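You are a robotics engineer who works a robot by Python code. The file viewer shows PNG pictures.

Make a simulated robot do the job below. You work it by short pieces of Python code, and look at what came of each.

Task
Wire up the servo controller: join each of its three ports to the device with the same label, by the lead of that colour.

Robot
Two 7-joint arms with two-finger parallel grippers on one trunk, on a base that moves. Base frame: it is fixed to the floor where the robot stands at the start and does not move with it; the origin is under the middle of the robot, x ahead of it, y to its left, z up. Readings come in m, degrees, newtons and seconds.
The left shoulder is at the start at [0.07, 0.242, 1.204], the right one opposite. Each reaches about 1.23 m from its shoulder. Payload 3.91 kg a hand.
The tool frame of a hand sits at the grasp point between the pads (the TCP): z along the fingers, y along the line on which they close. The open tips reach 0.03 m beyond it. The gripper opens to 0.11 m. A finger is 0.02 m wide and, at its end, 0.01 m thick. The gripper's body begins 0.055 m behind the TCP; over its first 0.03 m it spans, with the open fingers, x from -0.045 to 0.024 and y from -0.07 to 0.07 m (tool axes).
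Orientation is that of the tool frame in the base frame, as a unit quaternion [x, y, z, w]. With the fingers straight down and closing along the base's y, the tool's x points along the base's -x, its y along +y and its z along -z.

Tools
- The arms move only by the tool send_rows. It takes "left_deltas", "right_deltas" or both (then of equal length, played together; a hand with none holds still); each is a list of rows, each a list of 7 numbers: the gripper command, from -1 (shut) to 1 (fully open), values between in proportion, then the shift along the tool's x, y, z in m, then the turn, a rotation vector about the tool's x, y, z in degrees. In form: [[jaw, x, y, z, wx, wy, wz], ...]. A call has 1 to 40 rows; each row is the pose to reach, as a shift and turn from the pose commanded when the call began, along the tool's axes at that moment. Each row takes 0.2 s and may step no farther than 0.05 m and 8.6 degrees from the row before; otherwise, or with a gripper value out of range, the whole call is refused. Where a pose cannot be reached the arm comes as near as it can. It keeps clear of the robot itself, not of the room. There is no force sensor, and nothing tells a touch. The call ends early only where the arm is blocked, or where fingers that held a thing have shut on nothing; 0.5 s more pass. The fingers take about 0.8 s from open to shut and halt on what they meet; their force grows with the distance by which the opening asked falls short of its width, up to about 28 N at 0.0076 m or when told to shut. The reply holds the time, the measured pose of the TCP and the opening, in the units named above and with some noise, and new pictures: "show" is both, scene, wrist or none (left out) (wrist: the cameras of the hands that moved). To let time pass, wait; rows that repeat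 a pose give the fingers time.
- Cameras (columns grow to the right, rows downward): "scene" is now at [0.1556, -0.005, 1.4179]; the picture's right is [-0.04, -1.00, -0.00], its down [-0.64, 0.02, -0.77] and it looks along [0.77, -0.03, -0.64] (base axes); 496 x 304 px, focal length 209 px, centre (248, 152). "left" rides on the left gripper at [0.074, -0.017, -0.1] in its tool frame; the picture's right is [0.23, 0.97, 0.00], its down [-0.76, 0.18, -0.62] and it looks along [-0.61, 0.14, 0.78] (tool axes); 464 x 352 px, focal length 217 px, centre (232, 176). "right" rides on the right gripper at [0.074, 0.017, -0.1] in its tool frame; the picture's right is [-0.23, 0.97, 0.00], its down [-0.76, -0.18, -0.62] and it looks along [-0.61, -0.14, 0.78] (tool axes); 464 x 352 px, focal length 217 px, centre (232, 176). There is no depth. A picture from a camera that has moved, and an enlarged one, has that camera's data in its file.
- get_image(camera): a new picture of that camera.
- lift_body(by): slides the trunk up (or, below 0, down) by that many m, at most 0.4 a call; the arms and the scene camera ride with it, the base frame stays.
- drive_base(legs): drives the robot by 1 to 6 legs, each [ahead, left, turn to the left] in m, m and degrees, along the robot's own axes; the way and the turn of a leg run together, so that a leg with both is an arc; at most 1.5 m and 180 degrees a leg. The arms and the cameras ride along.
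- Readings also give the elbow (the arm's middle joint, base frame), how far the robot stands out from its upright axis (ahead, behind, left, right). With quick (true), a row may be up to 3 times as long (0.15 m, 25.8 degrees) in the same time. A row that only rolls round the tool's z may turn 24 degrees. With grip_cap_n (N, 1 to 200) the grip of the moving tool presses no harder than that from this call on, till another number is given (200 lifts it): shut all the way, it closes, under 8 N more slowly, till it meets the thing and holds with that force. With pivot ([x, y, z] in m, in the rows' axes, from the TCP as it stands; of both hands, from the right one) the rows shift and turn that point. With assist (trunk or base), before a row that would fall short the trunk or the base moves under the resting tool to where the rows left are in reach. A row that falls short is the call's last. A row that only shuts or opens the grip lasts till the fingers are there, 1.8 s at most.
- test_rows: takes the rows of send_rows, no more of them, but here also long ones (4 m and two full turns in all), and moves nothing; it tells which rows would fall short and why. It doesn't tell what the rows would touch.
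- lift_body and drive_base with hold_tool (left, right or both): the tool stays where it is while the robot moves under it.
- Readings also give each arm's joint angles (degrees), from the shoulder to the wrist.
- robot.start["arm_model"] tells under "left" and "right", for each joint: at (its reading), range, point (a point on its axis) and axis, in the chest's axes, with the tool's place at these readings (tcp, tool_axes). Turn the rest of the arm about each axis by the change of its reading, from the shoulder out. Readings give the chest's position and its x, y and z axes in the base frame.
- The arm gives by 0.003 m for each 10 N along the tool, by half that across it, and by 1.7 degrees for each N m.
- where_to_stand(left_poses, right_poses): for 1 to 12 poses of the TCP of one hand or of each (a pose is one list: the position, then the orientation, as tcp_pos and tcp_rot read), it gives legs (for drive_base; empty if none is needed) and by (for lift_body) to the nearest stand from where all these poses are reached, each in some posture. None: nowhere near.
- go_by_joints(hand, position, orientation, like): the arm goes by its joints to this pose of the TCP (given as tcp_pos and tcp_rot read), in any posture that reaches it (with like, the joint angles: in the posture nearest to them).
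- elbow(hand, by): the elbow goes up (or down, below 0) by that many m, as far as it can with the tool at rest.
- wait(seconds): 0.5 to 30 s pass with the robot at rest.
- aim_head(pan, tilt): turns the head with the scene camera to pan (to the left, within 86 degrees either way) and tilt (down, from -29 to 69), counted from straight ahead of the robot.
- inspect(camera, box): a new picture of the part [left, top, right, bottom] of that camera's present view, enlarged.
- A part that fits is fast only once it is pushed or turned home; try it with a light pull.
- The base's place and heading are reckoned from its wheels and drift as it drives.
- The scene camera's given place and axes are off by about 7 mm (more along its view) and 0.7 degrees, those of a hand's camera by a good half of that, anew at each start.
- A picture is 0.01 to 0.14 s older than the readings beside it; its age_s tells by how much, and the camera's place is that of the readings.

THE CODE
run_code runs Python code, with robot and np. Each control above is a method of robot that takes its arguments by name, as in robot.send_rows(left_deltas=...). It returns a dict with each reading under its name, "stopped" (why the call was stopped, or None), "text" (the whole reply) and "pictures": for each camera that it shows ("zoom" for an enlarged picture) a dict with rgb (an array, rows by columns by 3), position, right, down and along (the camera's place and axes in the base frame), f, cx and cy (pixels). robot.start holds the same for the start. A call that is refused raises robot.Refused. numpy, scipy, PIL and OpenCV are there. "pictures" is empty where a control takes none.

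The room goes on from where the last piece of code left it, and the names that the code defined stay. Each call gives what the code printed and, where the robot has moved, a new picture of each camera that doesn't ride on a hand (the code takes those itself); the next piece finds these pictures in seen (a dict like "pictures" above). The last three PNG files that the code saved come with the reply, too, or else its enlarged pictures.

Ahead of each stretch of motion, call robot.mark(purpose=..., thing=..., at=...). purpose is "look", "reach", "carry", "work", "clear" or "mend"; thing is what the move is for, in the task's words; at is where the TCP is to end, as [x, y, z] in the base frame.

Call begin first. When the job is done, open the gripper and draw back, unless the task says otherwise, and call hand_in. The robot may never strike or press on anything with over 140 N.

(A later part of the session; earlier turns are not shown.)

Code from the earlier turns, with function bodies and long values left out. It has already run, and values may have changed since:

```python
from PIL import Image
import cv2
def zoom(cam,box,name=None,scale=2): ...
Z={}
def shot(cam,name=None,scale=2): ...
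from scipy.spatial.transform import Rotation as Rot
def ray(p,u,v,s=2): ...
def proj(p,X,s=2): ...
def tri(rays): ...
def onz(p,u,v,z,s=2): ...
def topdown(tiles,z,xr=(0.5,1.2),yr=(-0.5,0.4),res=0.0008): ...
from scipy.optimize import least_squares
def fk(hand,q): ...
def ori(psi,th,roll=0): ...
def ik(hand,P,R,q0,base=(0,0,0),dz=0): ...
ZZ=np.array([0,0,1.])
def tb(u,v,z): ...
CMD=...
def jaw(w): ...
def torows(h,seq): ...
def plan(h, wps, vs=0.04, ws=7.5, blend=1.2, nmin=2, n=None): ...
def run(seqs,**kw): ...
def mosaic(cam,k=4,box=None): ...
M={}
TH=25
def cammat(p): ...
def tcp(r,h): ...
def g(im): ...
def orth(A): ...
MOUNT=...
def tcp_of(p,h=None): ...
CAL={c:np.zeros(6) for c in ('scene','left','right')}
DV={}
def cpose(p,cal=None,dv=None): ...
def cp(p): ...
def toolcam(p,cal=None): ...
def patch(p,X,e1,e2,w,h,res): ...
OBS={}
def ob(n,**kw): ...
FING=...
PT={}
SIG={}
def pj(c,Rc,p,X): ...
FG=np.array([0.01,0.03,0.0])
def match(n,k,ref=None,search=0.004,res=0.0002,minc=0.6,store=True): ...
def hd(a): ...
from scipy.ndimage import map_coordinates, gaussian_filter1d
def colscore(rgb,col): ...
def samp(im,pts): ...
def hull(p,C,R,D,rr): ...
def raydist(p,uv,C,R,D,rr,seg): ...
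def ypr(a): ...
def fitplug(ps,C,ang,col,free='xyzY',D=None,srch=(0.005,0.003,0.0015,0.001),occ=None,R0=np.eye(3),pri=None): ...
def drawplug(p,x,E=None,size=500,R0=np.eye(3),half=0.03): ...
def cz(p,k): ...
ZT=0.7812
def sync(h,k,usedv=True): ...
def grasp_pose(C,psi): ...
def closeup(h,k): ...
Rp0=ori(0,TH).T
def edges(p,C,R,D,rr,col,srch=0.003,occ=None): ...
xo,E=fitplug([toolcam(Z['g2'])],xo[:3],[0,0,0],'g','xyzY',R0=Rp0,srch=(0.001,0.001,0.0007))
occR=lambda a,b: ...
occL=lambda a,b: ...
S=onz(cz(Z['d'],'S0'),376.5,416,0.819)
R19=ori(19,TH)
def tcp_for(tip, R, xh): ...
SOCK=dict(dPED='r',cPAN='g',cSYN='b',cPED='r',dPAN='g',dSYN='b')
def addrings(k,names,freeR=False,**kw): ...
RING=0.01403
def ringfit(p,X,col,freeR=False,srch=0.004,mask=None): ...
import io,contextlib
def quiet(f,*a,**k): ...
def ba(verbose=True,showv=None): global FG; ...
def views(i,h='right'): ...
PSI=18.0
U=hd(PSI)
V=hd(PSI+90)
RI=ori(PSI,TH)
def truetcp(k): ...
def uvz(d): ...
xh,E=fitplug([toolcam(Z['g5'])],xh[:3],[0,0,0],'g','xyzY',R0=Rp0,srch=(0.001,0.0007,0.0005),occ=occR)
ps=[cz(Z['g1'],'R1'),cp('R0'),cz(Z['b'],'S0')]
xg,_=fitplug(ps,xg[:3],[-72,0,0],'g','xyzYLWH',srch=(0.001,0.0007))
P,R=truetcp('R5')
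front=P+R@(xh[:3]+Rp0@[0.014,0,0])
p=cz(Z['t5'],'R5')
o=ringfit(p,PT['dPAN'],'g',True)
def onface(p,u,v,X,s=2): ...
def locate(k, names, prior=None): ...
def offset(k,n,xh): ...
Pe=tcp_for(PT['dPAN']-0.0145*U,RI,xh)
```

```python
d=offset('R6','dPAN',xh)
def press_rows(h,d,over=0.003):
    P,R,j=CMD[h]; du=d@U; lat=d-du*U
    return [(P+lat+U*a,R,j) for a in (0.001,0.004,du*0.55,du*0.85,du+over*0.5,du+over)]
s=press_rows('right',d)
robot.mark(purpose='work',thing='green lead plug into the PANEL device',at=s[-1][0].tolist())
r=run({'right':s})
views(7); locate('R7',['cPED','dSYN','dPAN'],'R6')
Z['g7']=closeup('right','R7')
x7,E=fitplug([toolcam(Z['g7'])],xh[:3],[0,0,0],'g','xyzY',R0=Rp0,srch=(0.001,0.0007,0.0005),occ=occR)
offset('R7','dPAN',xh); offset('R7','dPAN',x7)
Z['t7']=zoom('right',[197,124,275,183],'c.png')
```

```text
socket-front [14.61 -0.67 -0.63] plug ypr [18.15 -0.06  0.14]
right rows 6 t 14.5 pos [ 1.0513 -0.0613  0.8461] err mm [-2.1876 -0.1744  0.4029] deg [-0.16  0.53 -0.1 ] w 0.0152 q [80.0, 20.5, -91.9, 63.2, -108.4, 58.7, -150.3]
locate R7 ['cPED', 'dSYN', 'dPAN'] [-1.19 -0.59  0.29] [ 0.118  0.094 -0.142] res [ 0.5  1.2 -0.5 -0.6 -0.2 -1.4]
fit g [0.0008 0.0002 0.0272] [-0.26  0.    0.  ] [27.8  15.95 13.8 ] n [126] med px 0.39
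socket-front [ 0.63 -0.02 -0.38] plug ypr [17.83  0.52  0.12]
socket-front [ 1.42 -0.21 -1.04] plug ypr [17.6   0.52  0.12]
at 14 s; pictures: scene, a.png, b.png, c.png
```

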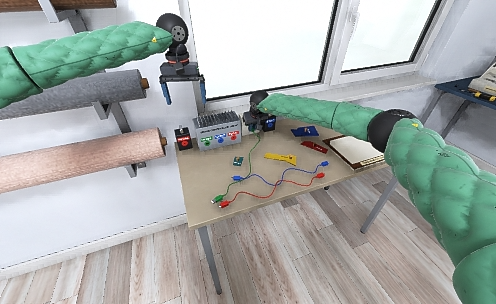

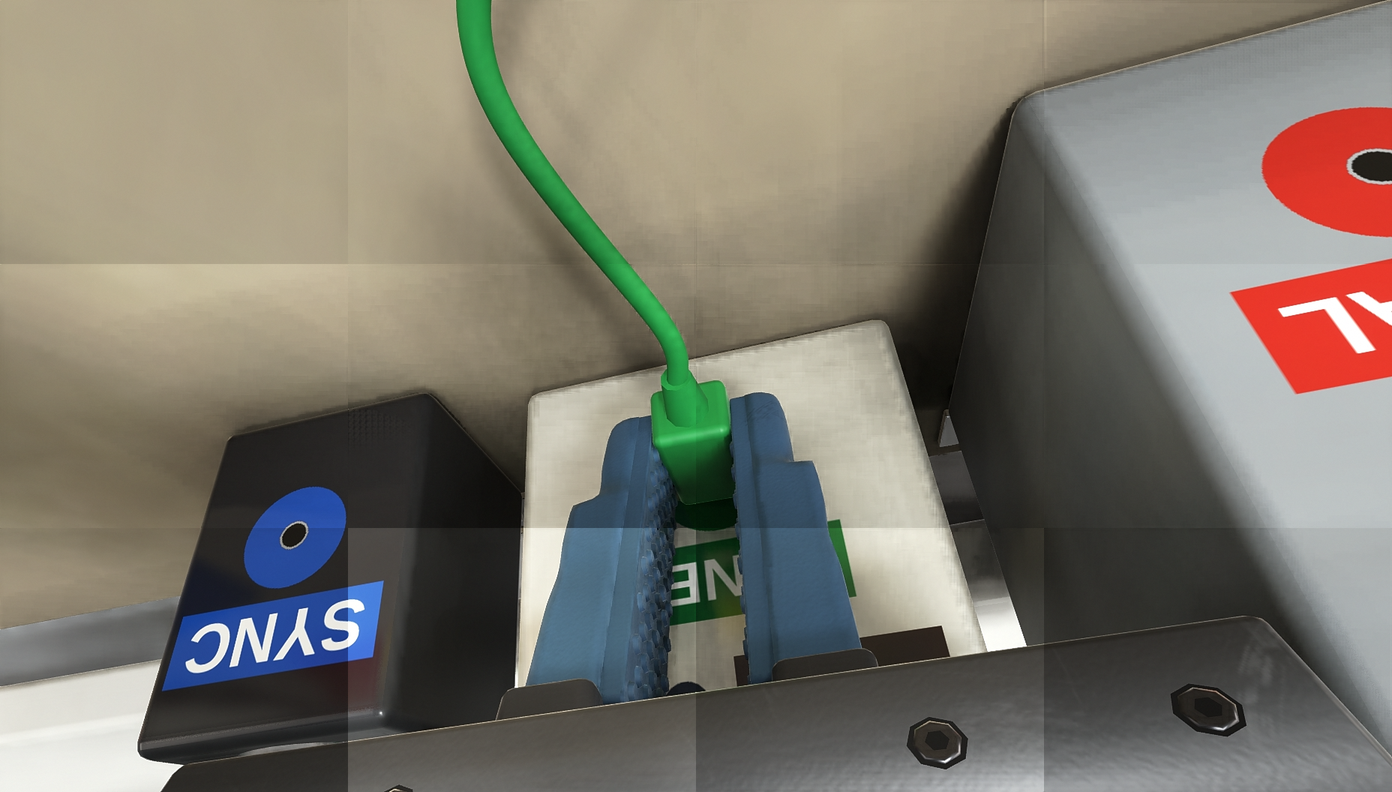

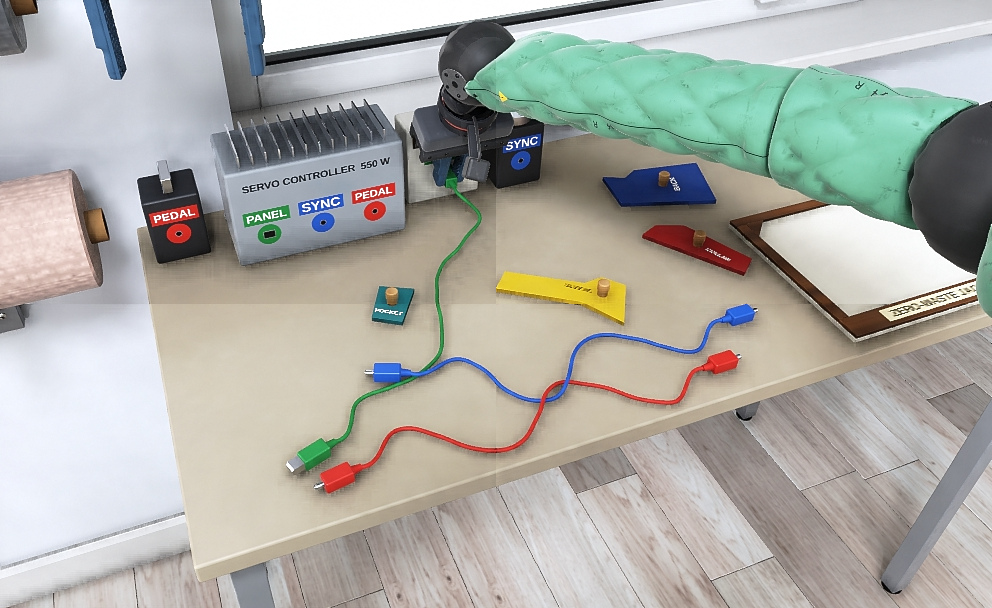

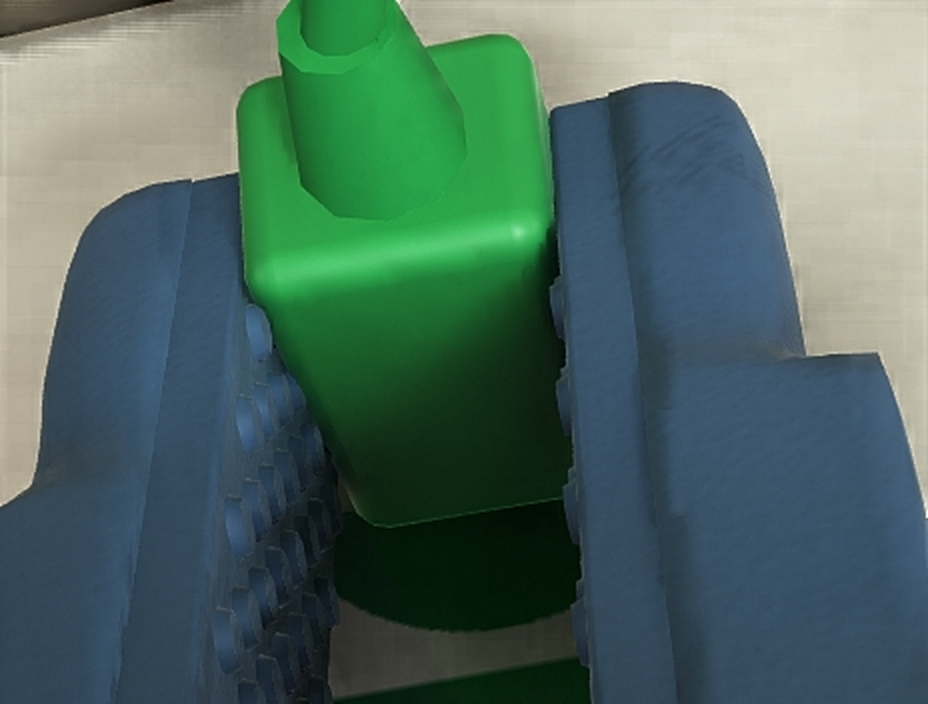

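```python
P,R,j=CMD['right']
r=run({'right':[(P+0.0015*U,R,j),(P+0.003*U,R,j)]})
M['R8']=mosaic('right',4,[0,0,464,260]); locate('R8',['cPED','dSYN','dPAN'],'R7')
Z['g8']=closeup('right','R8')
x8,E=fitplug([toolcam(Z['g8'])],xh[:3],[0,0,0],'g','xyzY',R0=Rp0,srch=(0.001,0.0007,0.0005),occ=occR)
offset('R8','dPAN',xh)
Z['t8']=zoom('right',[197,124,275,183])
def shift(a,b,x,y,w=40,h=None,s=25):
    h=h or w
    c=cv2.matchTemplate(b['rgb'][max(0,y-h-s):y+h+s,x-w-s:x+w+s],a['rgb'][y-h:y+h,x-w:x+w],cv2.TM_CCOEFF_NORMED)
    j,i=np.unravel_index(c.argmax(),c.shape); m=c.max()
    try: di=0.5*(c[j,i-1]-c[j,i+1])/(c[j,i-1]-2*m+c[j,i+1]); dj=0.5*(c[j-1,i]-c[j+1,i])/(c[j-1,i]-2*m+c[j+1,i])
    except IndexError: di=dj=0
    return round(float(i+di-s),2),round(float(j+dj-min(s,y-h)),2),round(float(m),2)
print('plug',shift(Z['t7'],Z['t8'],185,70,45),'ring',shift(Z['t7'],Z['t8'],228,308,40,18,15))
Image.fromarray(np.hstack([Z['t7']['rgb'],Z['t8']['rgb']])).resize((1856,704),Image.LANCZOS).save('a.png')
```

```text
right rows 2 t 15.0 pos [ 1.0515 -0.0613  0.8463] err mm [-4.8408 -1.1015  0.6029] deg [-0.45  0.74 -0.04] w 0.0152 q [80.0, 20.2, -91.9, 62.7, -108.1, 59.1, -150.7]
locate R8 ['cPED', 'dSYN', 'dPAN'] [-0.81 -0.53  0.45] [ 0.019  0.022 -0.031] res [ 0.1  0.3 -0.1  0.1 -0.1 -0.6]
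fit g [0.0009 0.0002 0.0271] [-0.29  0.    0.  ] [27.8  15.95 13.8 ] n [128] med px 0.41
socket-front [ 0.46  0.07 -0.22] plug ypr [17.93  1.01 -0.  ]
plug (0.1, -0.03, 0.99) ring (-0.11, -0.95, 1.0)
at 15 s; pictures: scene, a.png
```

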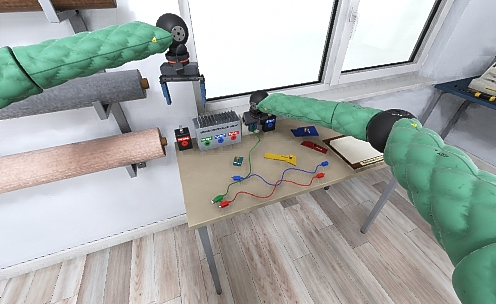

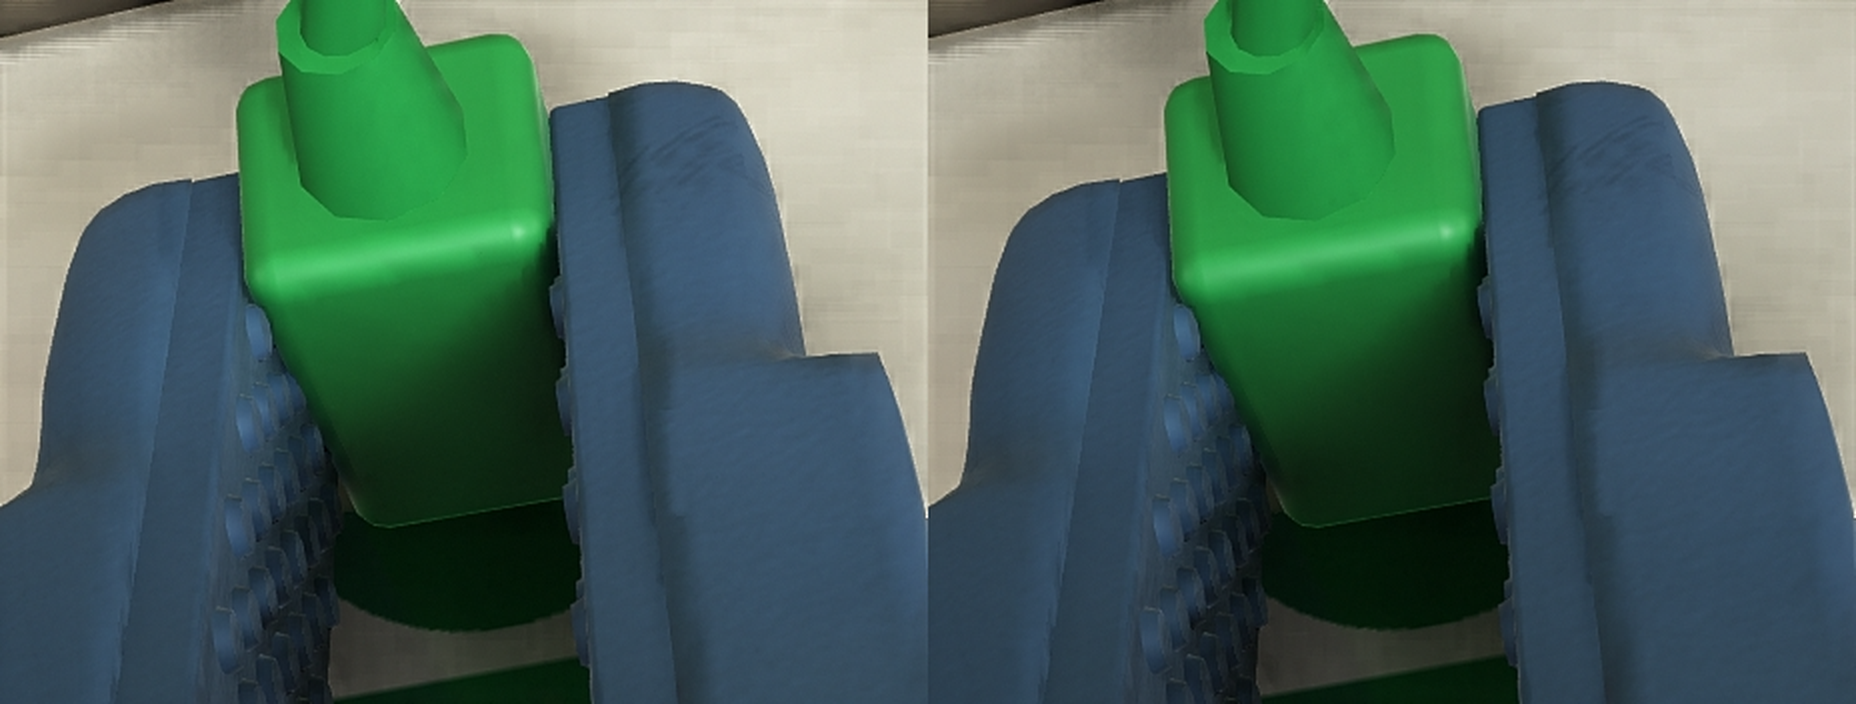

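```python
P,R,j=CMD['right']
robot.mark(purpose='work',thing='light pull on the green plug in the PANEL device',at=(P-0.0077*U).tolist())
r=run({'right':[(P-0.005*U,R,j),(P-0.0077*U,R,j)]})
M['R9']=mosaic('right',4,[0,0,464,260]); locate('R9',['cPED','dSYN','dPAN'],'R8')
offset('R9','dPAN',xh)
Z['t9']=zoom('right',[197,124,275,183])
print('plug',shift(Z['t7'],Z['t9'],185,70,45),'ring',shift(Z['t7'],Z['t9'],228,308,40,18,15))
Image.fromarray(np.hstack([Z['t7']['rgb'],Z['t9']['rgb']])).save('a.png')
```

```text
right rows 2 t 15.7 pos [ 1.0511 -0.0613  0.8459] err mm [2.0823 1.278  0.2029] deg [-0.09  0.09 -0.11] w 0.0152 q [80.1, 20.9, -92.0, 64.1, -109.1, 58.4, -149.4]
locate R9 ['cPED', 'dSYN', 'dPAN'] [-1.16 -1.42  0.35] [ 0.028  0.029 -0.06 ] res [ 0.1  0.4 -0.4 -0.2  0.1 -0.5]
socket-front [ 0.37  0.1  -0.25] plug ypr [17.9   0.02 -0.01]
plug (0.01, 0.07, 0.98) ring (0.03, -0.05, 1.0)
at 16 s; pictures: scene, a.png
```

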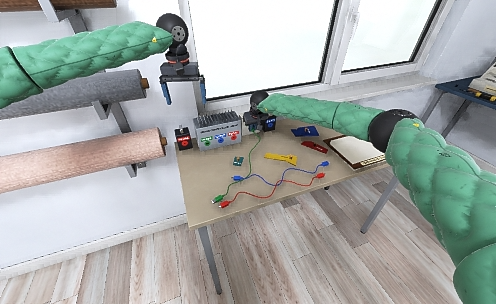

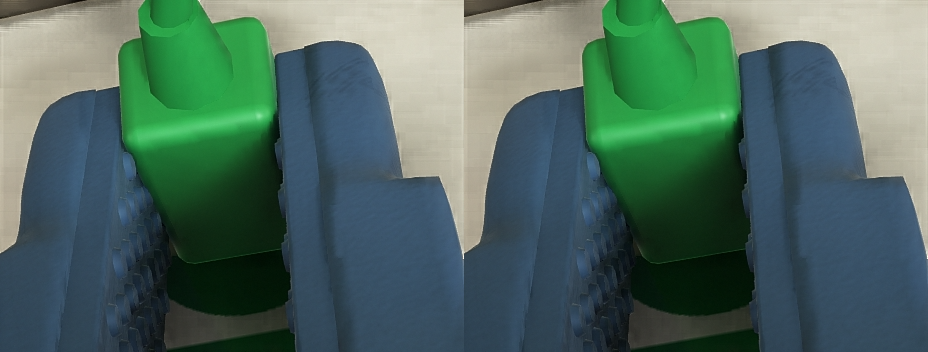

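```python
def smap(k,name='a.png',xr=(0.55,1.15),yr=(-0.45,0.35),z=None):
    M[k]=mosaic('scene',4,[140,85,380,235]); locate(k,[n for n in SOCK]) if False else None
    Image.fromarray(topdown([cp(k)],z or ZT+0.005,xr,yr,0.0007)).save(name)
def szoom(X,w=60):
    c=proj(cp(dict(seen['scene'],cam='scene')),X,1); x0=int(c[0]-w/2); y0=int(c[1]-w*0.3065)
    p=zoom('scene',[x0,y0,x0+w,y0+int(round(w*0.613))]); p['cam']='scene'; return cp(p)
def findplug(X,psi,col,extra=[]):
    p=szoom(X); ps=[p]+extra
    x,E=fitplug(ps,[X[0],X[1],ZT+0.007],[psi,0,0],col,'xyY',srch=(0.007,0.005,0.004,0.003,0.002,0.001))
    return x,np.hstack([drawplug(q,x,e,450,half=0.045) for q,e in zip(ps,E)])
ZT=0.7809
smap('S9')
p=cp('S9')
xrL,i1=findplug(onz(p,338,477,0.788,1),108,'r'); xgL,i2=findplug(onz(p,314,452,0.788,1),125,'g'); xbL,i3=findplug(onz(p,387,372,0.788,1),88,'b')
Image.fromarray(np.hstack([i1,i2,i3])).save('b.png')
print('green rel red',(ypr(xrL[3:6]).T@(xgL[:3]-xrL[:3])*1e3).round(1))
```

```text
fit r [0.6252 0.0686 0.7879] [117.17   0.     0.  ] [27.8  15.95 13.8 ] n [80] med px 0.24
fit g [0.6527 0.091  0.7879] [126.85   0.     0.  ] [27.8  15.95 13.8 ] n [78] med px 0.24
fit b [0.7527 0.023  0.7879] [86.18  0.    0.  ] [27.8  15.95 13.8 ] n [70] med px 0.21
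green rel red [  7.3 -34.7   0. ]
at 16 s; pictures: a.png, b.png
```

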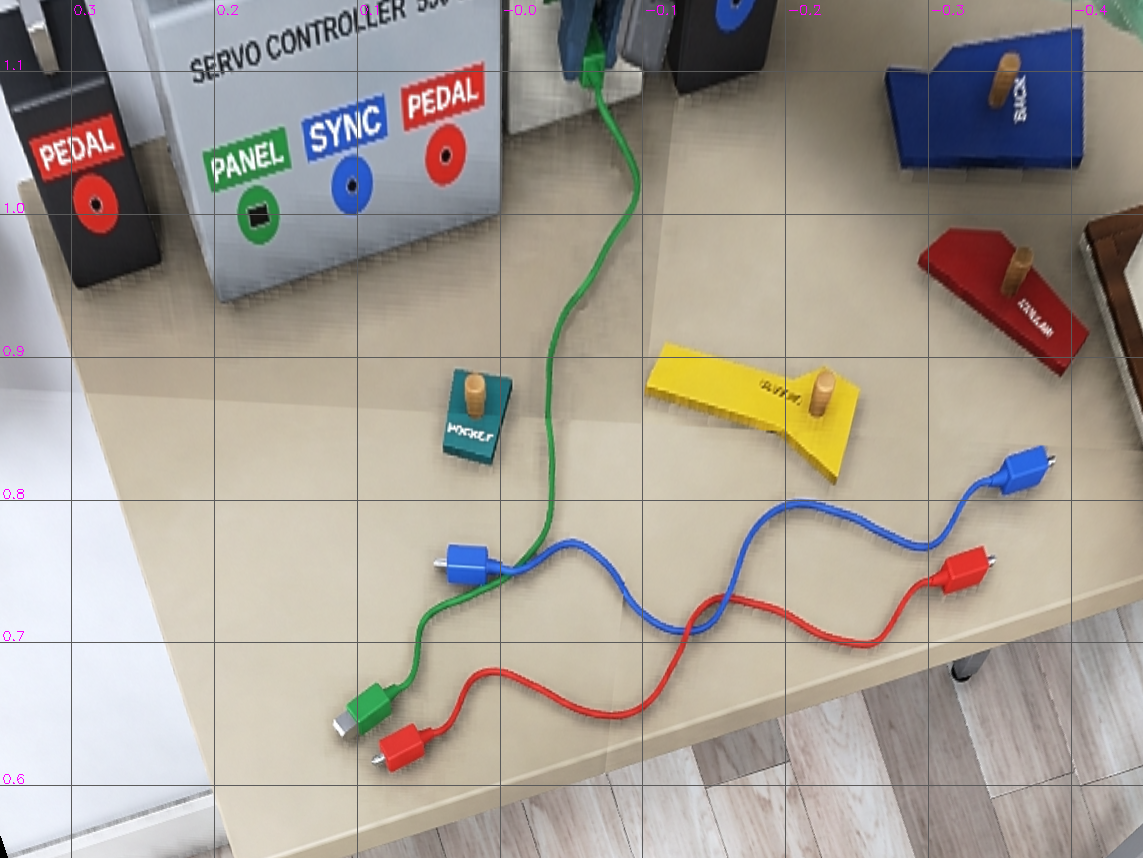

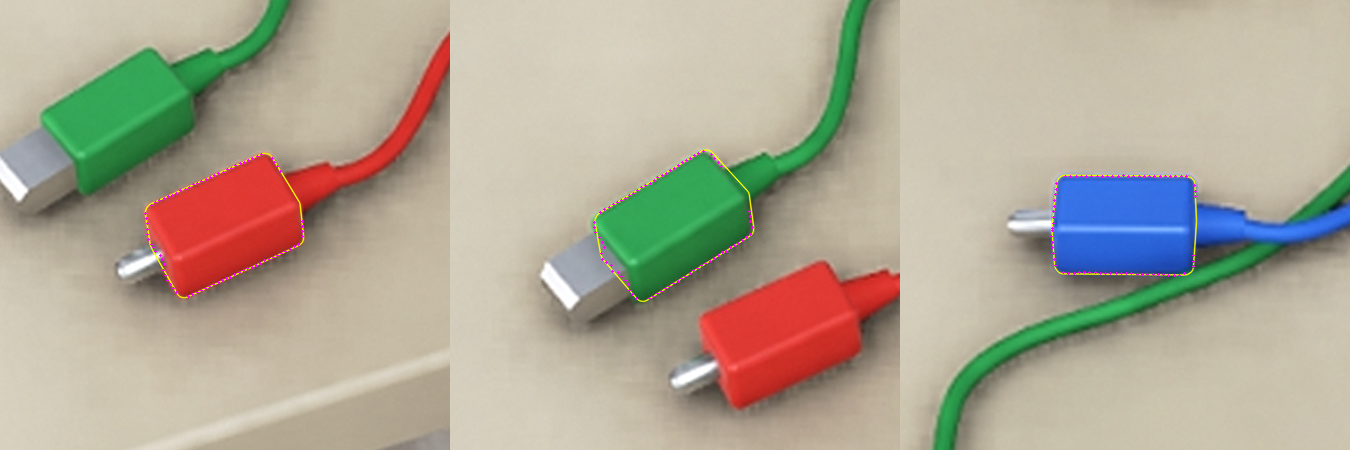

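```python
def release(h,back=0.07,w=0.034):
    P,R,_=CMD[h]; Pe=P-back*R[:,2]-0.01*U
    robot.mark(purpose='clear',thing='seated plug',at=Pe.tolist())
    old=list(CMD[h]); CMD[h][2]=jaw(w); s=plan(h,[(Pe,R,jaw(w))],vs=0.035); CMD[h]=old
    return run({h:[(P,R,jaw(w))]+s})
r=release('right')
Pg,Rg=grasp_pose(xrL[:3],xrL[3])
sync('left','L4')
robot.mark(purpose='reach',thing='left plug of the red PEDAL lead',at=Pg.tolist())
s=plan('left',[(Pg-0.06*Rg[:,2],Rg,jaw(0.03))],ws=8)
print(robot.test_rows(left_deltas=torows('left',s))['text'])
r=run({'left':s})
views(10,'left')
zoom('scene',[225,110,285,147],'c.png');
```

```text
right rows 5 t 17.4 pos [ 1.0131 -0.0722  0.9096] err mm [1.7283 2.6099 0.4613] deg [-0.18  0.08 -0.25] w 0.0338 q [83.6, 26.1, -91.6, 74.7, -109.2, 62.8, -144.7]
sync left [-1.5   3.28  0.29] [-0.14 -0.13 -0.02]
every row is in reach
left rows 17 t 22.0 pos [0.6422 0.0334 0.8689] err mm [-0.5516 -1.1194  0.9215] deg [ 0.03  0.02 -0.02] w 0.0291 q [87.0, 25.1, -103.6, 107.2, -89.2, 100.1, 20.4]
at 22 s; pictures: scene, a.png, b.png, c.png
```

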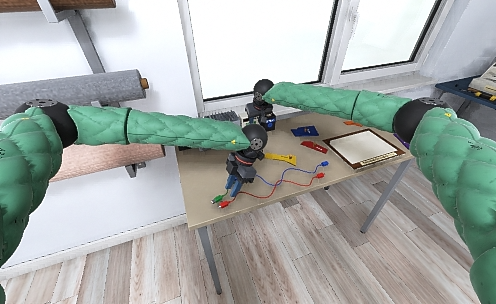

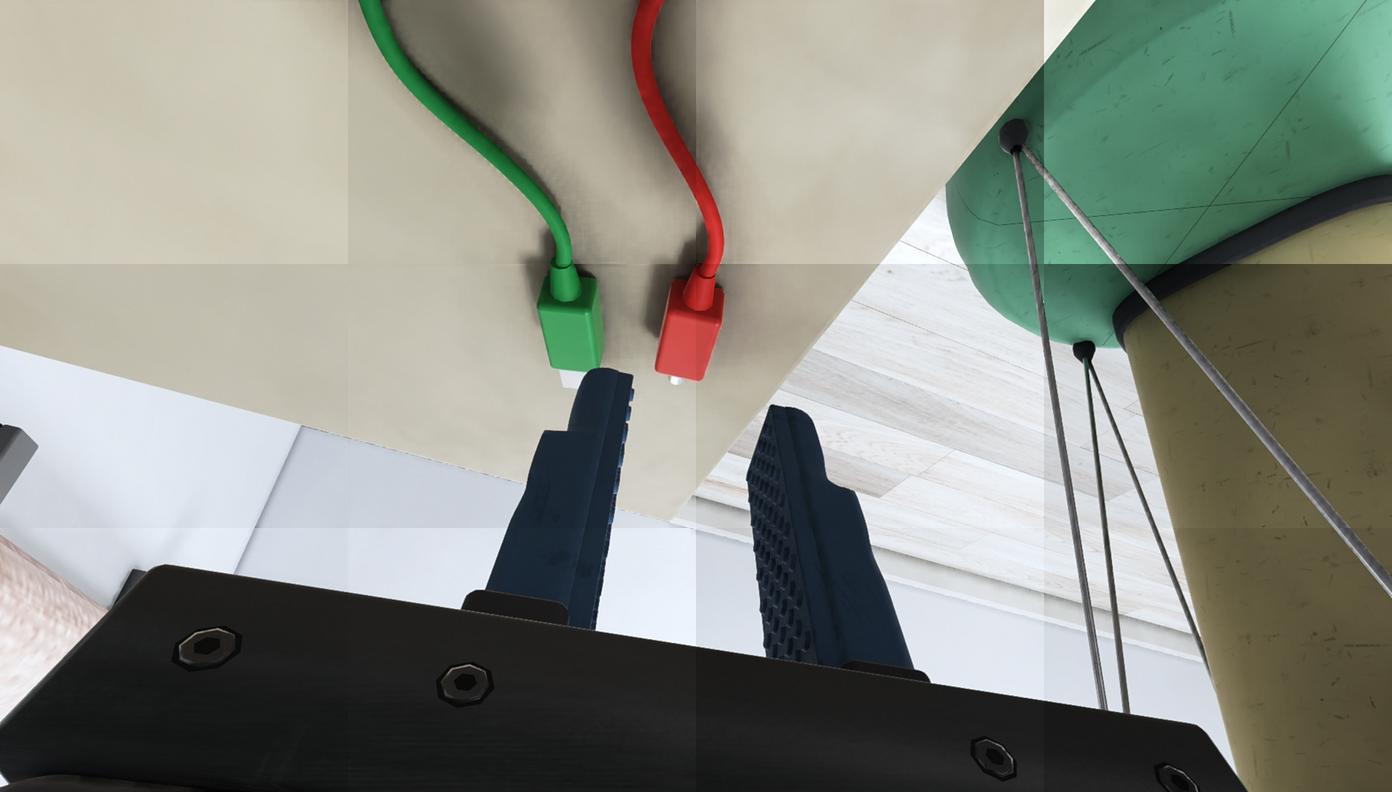

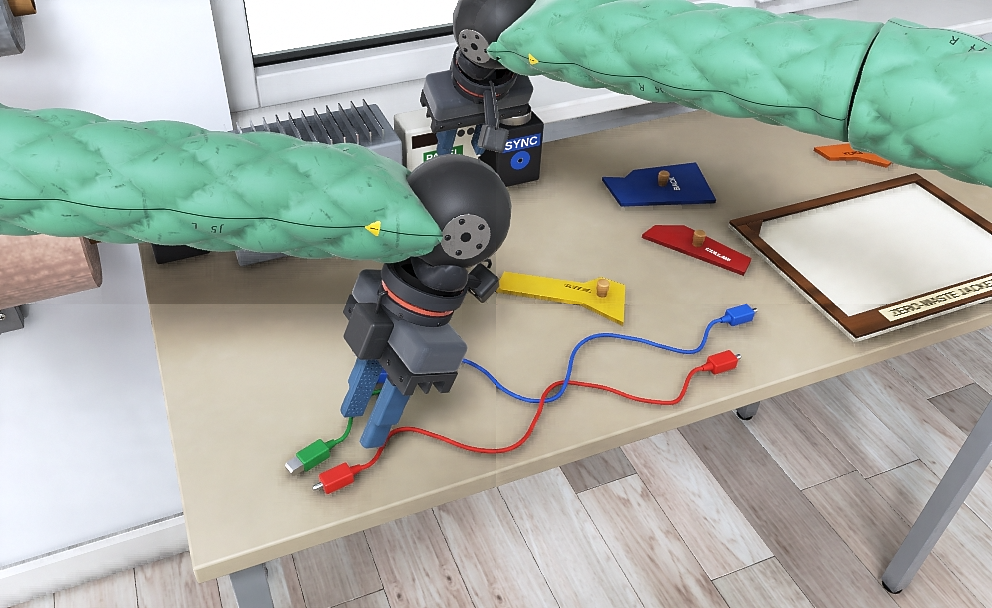

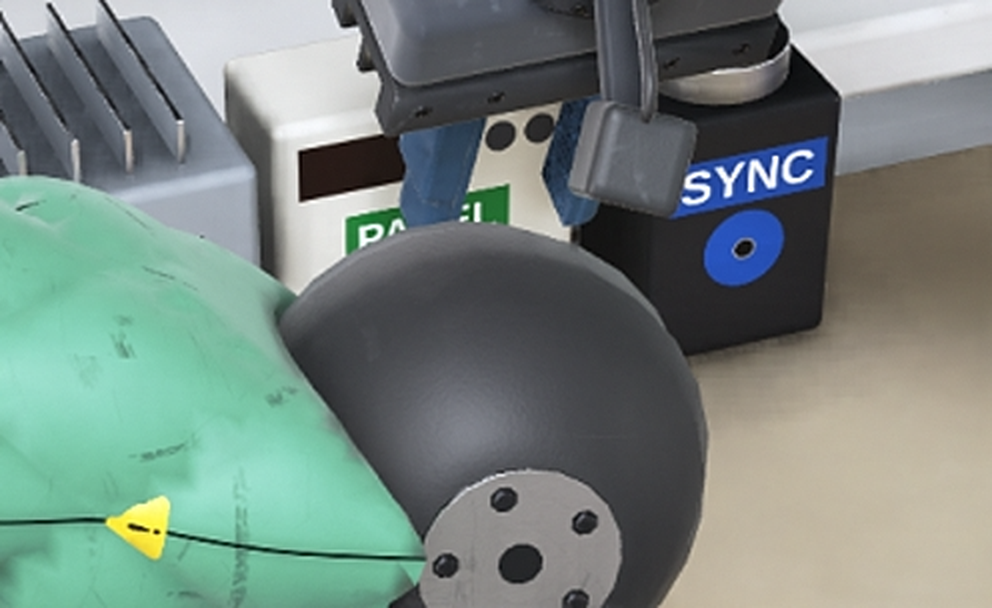

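```python
def hzoom(k,X,w=78):
    h=M[k]['cam']; p=cp(k); c=(proj(p,X,1)-[p['cx'],p['cy']])/4+[232,176]; hh=int(round(w*352/464))
    x0=int(np.clip(c[0]-w/2,0,464-w)); y0=int(np.clip(c[1]-hh/2,0,352-hh))
    q=zoom(h,[x0,y0,x0+w,y0+hh]); q['cam']=h; q['key']=k; return q
p=cp(hzoom('L10',xrL[:3]))
x1,E=fitplug([p],xrL[:3],xrL[3:6],'r','xyzY',srch=(0.004,0.002,0.001,0.0007))
x2,E2=fitplug([p],xrL[:3],xrL[3:6],'r','xyY',srch=(0.004,0.002,0.001,0.0007))
fitplug([p],x1[:3],x1[3:6],'r','xyzYPR',srch=(0.001,0.0007))
ps=szoom(xrL[:3])
x3,_=fitplug([p,ps],x1[:3],x1[3:6],'r','xyzY',srch=(0.004,0.002,0.001))
x4,_=fitplug([cp('L10')],xgL[:3],xgL[3:6],'g','xyY',srch=(0.004,0.002,0.001,0.0007))
Image.fromarray(drawplug(p,x1,E[0])).save('a.png')
M['R10']=mosaic('right',4,[0,0,464,260]); Image.fromarray(M['R10']['rgb']).resize((1392,792),Image.LANCZOS).save('b.png')
```

```text
fit r [0.6254 0.0722 0.7875] [117.83   0.     0.  ] [27.8  15.95 13.8 ] n [178] med px 0.22
fit r [0.6257 0.0718 0.7879] [117.91   0.     0.  ] [27.8  15.95 13.8 ] n [179] med px 0.27
fit r [0.6254 0.0722 0.7874] [117.79  -0.04  -0.17] [27.8  15.95 13.8 ] n [178] med px 0.2
fit r [0.6242 0.0739 0.7857] [117.43   0.     0.  ] [27.8  15.95 13.8 ] n [178, 75] med px 0.47
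fit g [0.6527 0.0948 0.7879] [126.61   0.     0.  ] [27.8  15.95 13.8 ] n [141] med px 0.18
at 22 s; pictures: a.png, b.png
```

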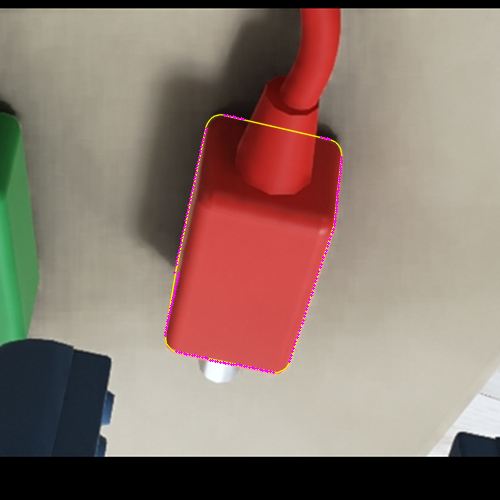

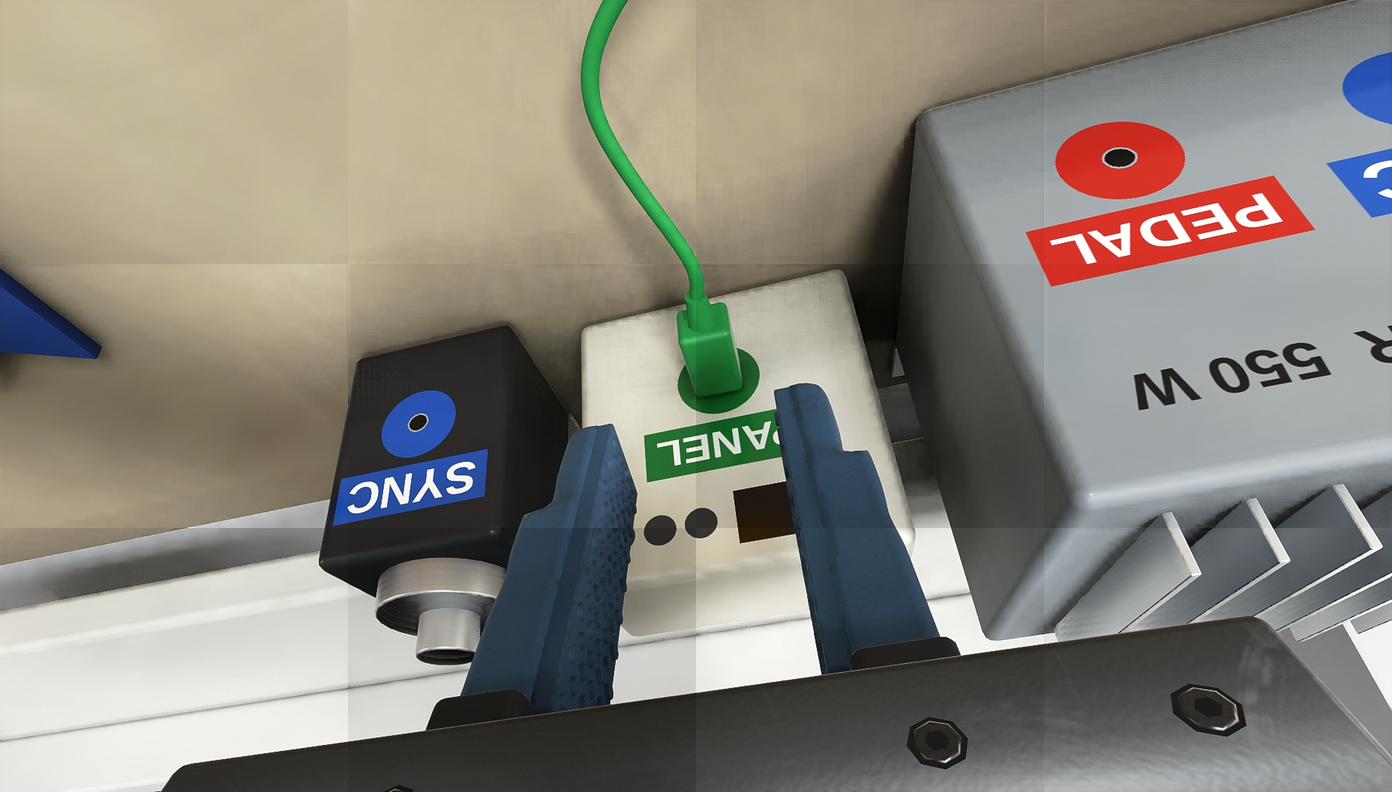

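```python
OCC={'right':occR,'left':occL}
def grab(h,k,x,col,w=0.032,side=0.0,thing=''):
    sync(h,k)
    psi=x[3]; Rg=ori(psi,TH); Pg=x[:3]-0.013*hd(psi)+0.0257*ZZ+side*hd(psi+90)
    robot.mark(purpose='reach',thing=thing,at=Pg.tolist())
    r=run({h:plan(h,[(Pg-0.02*Rg[:,2],Rg,jaw(w)),(Pg,Rg,jaw(w))],vs=0.022)})
    k2=k+'o'; z=closeup(h,k2); Z[k2]=z
    xo,E=fitplug([toolcam(z)],[-0.0009,-side,0.0288],[0,0,0],col,'xyzY',R0=Rp0,srch=(0.003,0.002,0.001,0.001,0.0007))
    im0=drawplug(toolcam(z),xo,E[0],600,Rp0,0.022); Image.fromarray(im0).save('a.png')
    assert not r['stopped'] and np.linalg.norm(xo[:3]-[-0.0009,-side,0.0288])<0.0035 and abs(xo[3])<5
    P,R,_=CMD[h]; P=P+R[:,1]*xo[1]
    r=run({h:[(P,R,-1),(P,R,-1)]})
    z=closeup(h,k+'c'); Z[k+'c']=z
    xh,E=fitplug([toolcam(z)],xo[:3]*[1,0,1],[0,0,0],col,'xyzY',R0=Rp0,srch=(0.001,0.0007,0.0005),occ=OCC[h])
    Image.fromarray(np.hstack([im0,drawplug(toolcam(z),xh,E[0],600,Rp0,0.022)])).save('a.png')
    return xo,xh
xo,xh=grab('left','L10',x1,'r',0.026,0.001,'left plug of the red PEDAL lead')
```

```text
sync left [0.27 0.26 1.21] [ 0.05 -0.14  0.08]
left rows 5 t 23.5 pos [0.6303 0.0597 0.8121] err mm [-0.3151 -0.4929 -1.0956] deg [ 0.17 -0.12 -0.3 ] w 0.026 q [83.7, 27.2, -106.1, 107.9, -93.5, 97.2, 20.4]
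fit r [-0.0001 -0.0009  0.0282] [-0.44  0.    0.  ] [27.8  15.95 13.8 ] n [206] med px 0.24
left rows 2 t 24.4 pos [0.6308 0.0605 0.8122] err mm [-0.6237 -0.1198 -0.9956] deg [ 0.04  0.06 -0.09] w 0.0148 q [83.7, 27.2, -106.1, 107.8, -93.4, 97.3, 20.2]
fit r [ 0.0009 -0.0001  0.0273] [0.35 0.   0.  ] [27.8  15.95 13.8 ] n [130] med px 0.38
at 24 s; pictures: scene, a.png
```

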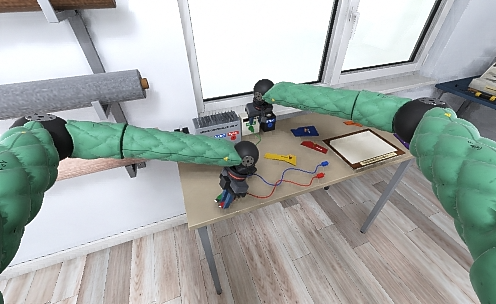

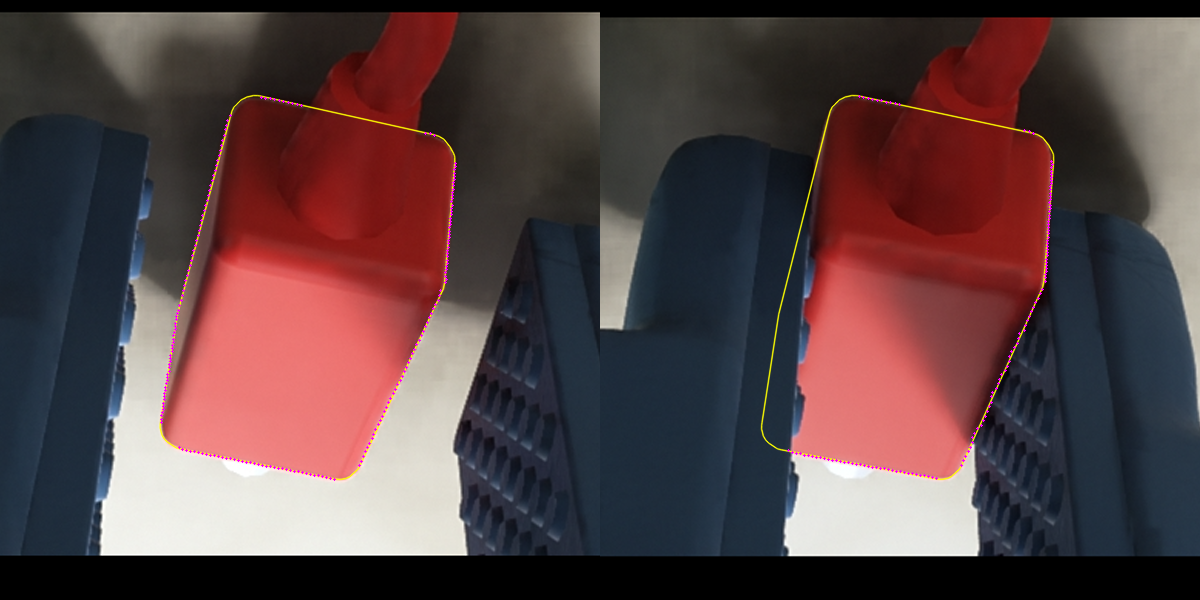

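```python
xh[:3]=[0.0002,0.0,0.0279]; xh[3:6]=0
P,R,_=CMD['left']
Pe=tcp_for(PT['dPED']-0.085*U+0.028*ZZ,RI,xh)
robot.mark(purpose='carry',thing='red lead plug to the PEDAL device',at=tcp_for(PT['dPED'],RI,xh).tolist())
s=plan('left',[(P+0.06*ZZ,ori(106,TH),-1),(np.array([0.73,0.15,0.915]),ori(65,TH),-1),(Pe,RI,-1)],vs=0.03,ws=7)
r=run({'left':s})
views(11,'left')
```

```text
left rows 17 t 29.0 pos [0.8546 0.2312 0.8739] err mm [-0.163  -1.3979 -0.1518] deg [-0.01 -0.03  0.15] w 0.0148 q [95.5, 42.7, -113.7, 102.1, -117.5, 65.8, -92.8]
at 29 s; pictures: scene, a.png, b.png
```

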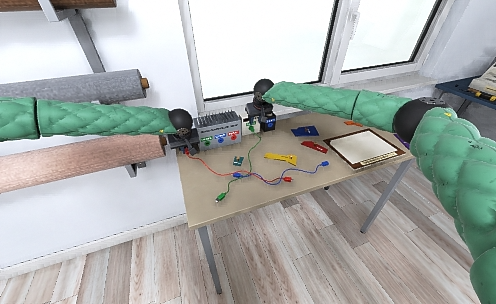

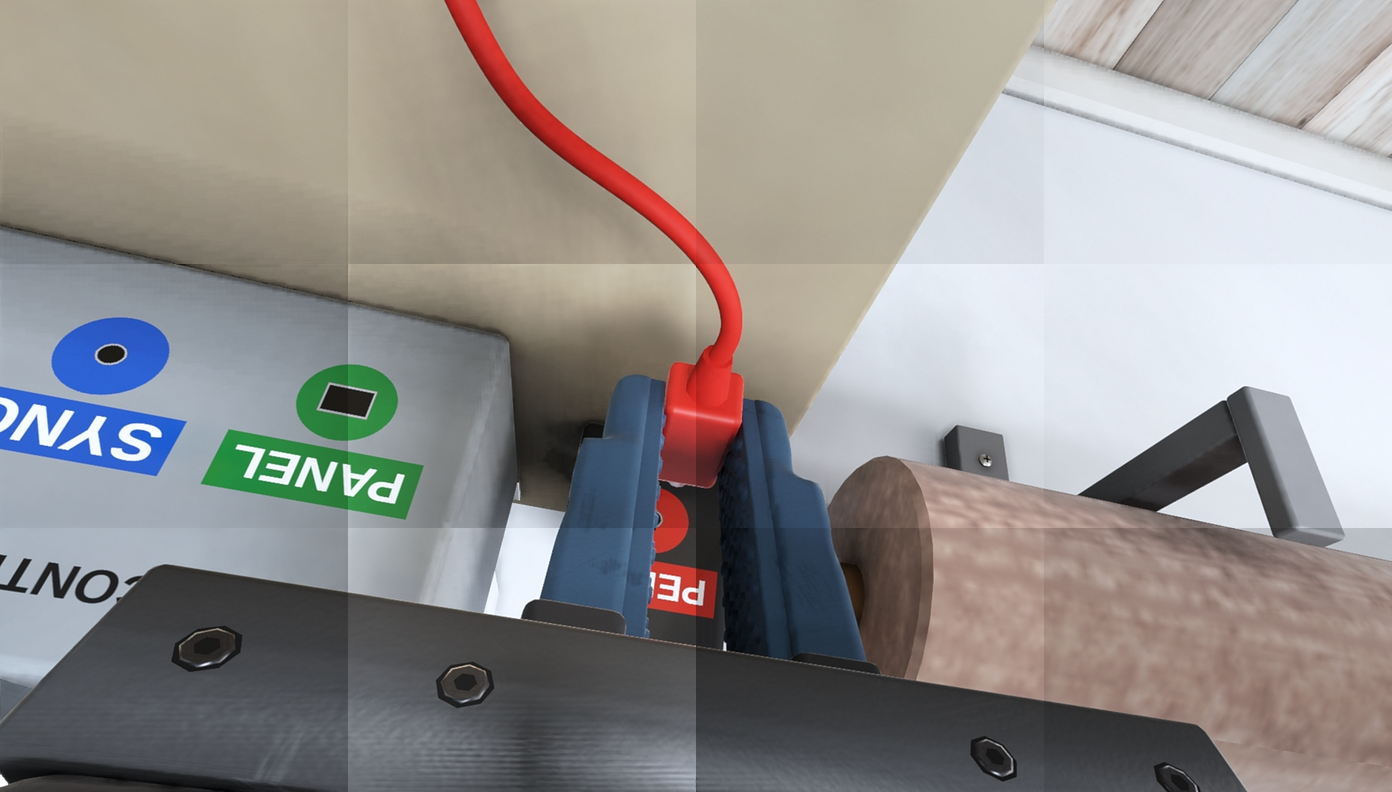

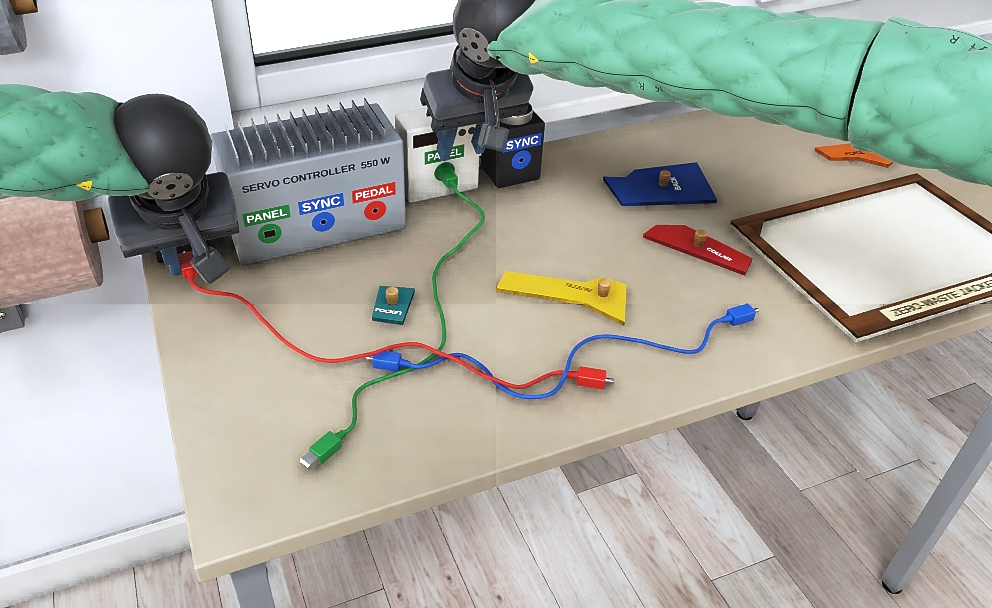

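```python
X=tri([ray(cp('L0'),1190,617,1),ray(cp('S0'),177,227,1)]); print('roll end',uvz(X[0]),X[1])
addrings('L11',['cSYN','cPAN','dPED'],True); quiet(addrings,'L11',['cSYN','cPAN','dPED'])
quiet(addrings,'R10',['cPED','dSYN','dPAN'])
for k in ('R7','R8','R9'):
    for n in SOCK: OBS[n].pop(k,None)
ba(showv=['L11','R10','R6'])
z=closeup('left','L11'); fitplug([toolcam(z)],xh[:3],[0,0,0],'r','xyzY',R0=Rp0,srch=(0.001,0.0007,0.0005),occ=occL); print(shift(Z['L10c'],z,232,130,50))
offset('L11','dPED',xh)
sync('left','L11')
Pe=tcp_for(PT['dPED']-0.017*U,RI,xh)
r=run({'left':plan('left',[(Pe-0.02*U+0.003*ZZ,RI,-1),(Pe,RI,-1)],vs=0.018)})
views(12,'left'); locate('L12',['cPAN','dPED'],'L11'); d=offset('L12','dPED',xh)
Z['t12']=zoom('left',[186,130,264,189],'c.png')
```

```text
roll end [1046.53   43.51  819.88] [0.0038, 0.0038]
L11 cSYN dv,dz mm 1.86 -1.14 (120, 14.0, 0.025)
L11 cPAN dv,dz mm 1.55 -1.05 (120, 13.94, 0.019)
L11 dPED dv,dz mm 1.32 -0.87 (53, 13.94, 0.023)
L11 dv [-0.15 -0.66  0.91] [-0.024 -0.008  0.   ] {'dPED': 0.1, 'cPAN': 0.1, 'cSYN': 0.1}
R10 dv [-0.7  -0.37 -0.76] [-0.004  0.003  0.015] {'cPED': 0.1, 'dSYN': 0.1, 'dPAN': 0.2}
R6 dv [-1.22 -0.68  0.67] [-0.04  -0.014 -0.004] {'cPED': 0.1, 'dSYN': 0.2, 'dPAN': 0.2}
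scene [-0.   2.1 -1.8] [0.37 0.   0.78] +- [2.2 2.4 1.3] [0.14 0.12 0.06]
left [0.5 1.5 1.2] [ 0.1  -0.07 -0.05] +- [0.3 0.5 0.7] [0.11 0.08 0.06]
right [-0.5 -2.7  3.1] [ 0.06 -0.14 -0.28] +- [0.2 0.4 0.6] [0.08 0.07 0.05]
dPED [0.9599 0.2676 0.8205] uv 0.9957 -0.0422 +- [0.6 0.5 0.7]
cPAN [0.9529 0.1605 0.8205] uv 0.9559 -0.1419 +- [0.5 0.4 0.7]
cSYN [0.9731 0.0985 0.8205] uv 0.9559 -0.2071 +- [0.5 0.4 0.7]
cPED [0.9932 0.0365 0.8205] uv 0.9559 -0.2722 +- [0.6 0.3 0.7]
dSYN [ 1.0976 -0.1566  0.8205] uv 0.9955 -0.4881 +- [0.7 0.4 0.7]
POCKET [0.8465 0.0212 0.7868] uv 0.8117 -0.2414 +- [0.5 0.4 0.7]
dPAN [ 1.0749 -0.0533  0.8206] uv 1.0058 -0.3828 +- [0.7 0.4 0.7]
face heading 17.98292113742849
fit r [ 0.0014 -0.0003  0.026 ] [0.63 0.   0.  ] [27.8  15.95 13.8 ] n [128] med px 0.42
(1.55, -19.95, 0.72)
socket-front [ 85.19   1.57 -27.36] plug ypr [17.97  0.13 -0.05]
sync left [ 0.34 -0.7  -0.73] [-0.08  0.11 -0.03]
left rows 6 t 30.5 pos [0.9187 0.2529 0.8448] err mm [-0.7253 -1.5096 -1.097 ] deg [-0.08 -0.16  0.01] w 0.0148 q [92.7, 39.8, -113.4, 91.2, -115.5, 61.1, -99.4]
locate L12 ['cPAN', 'dPED'] [-1.2  -0.85 -0.21] [ 0.019  0.004 -0.019] res [ 0.1 -0.3 -0.1  0.4]
socket-front [17.14  0.22  0.34] plug ypr [18.07  0.04 -0.09]
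at 31 s; pictures: scene, a.png, b.png, c.png
```

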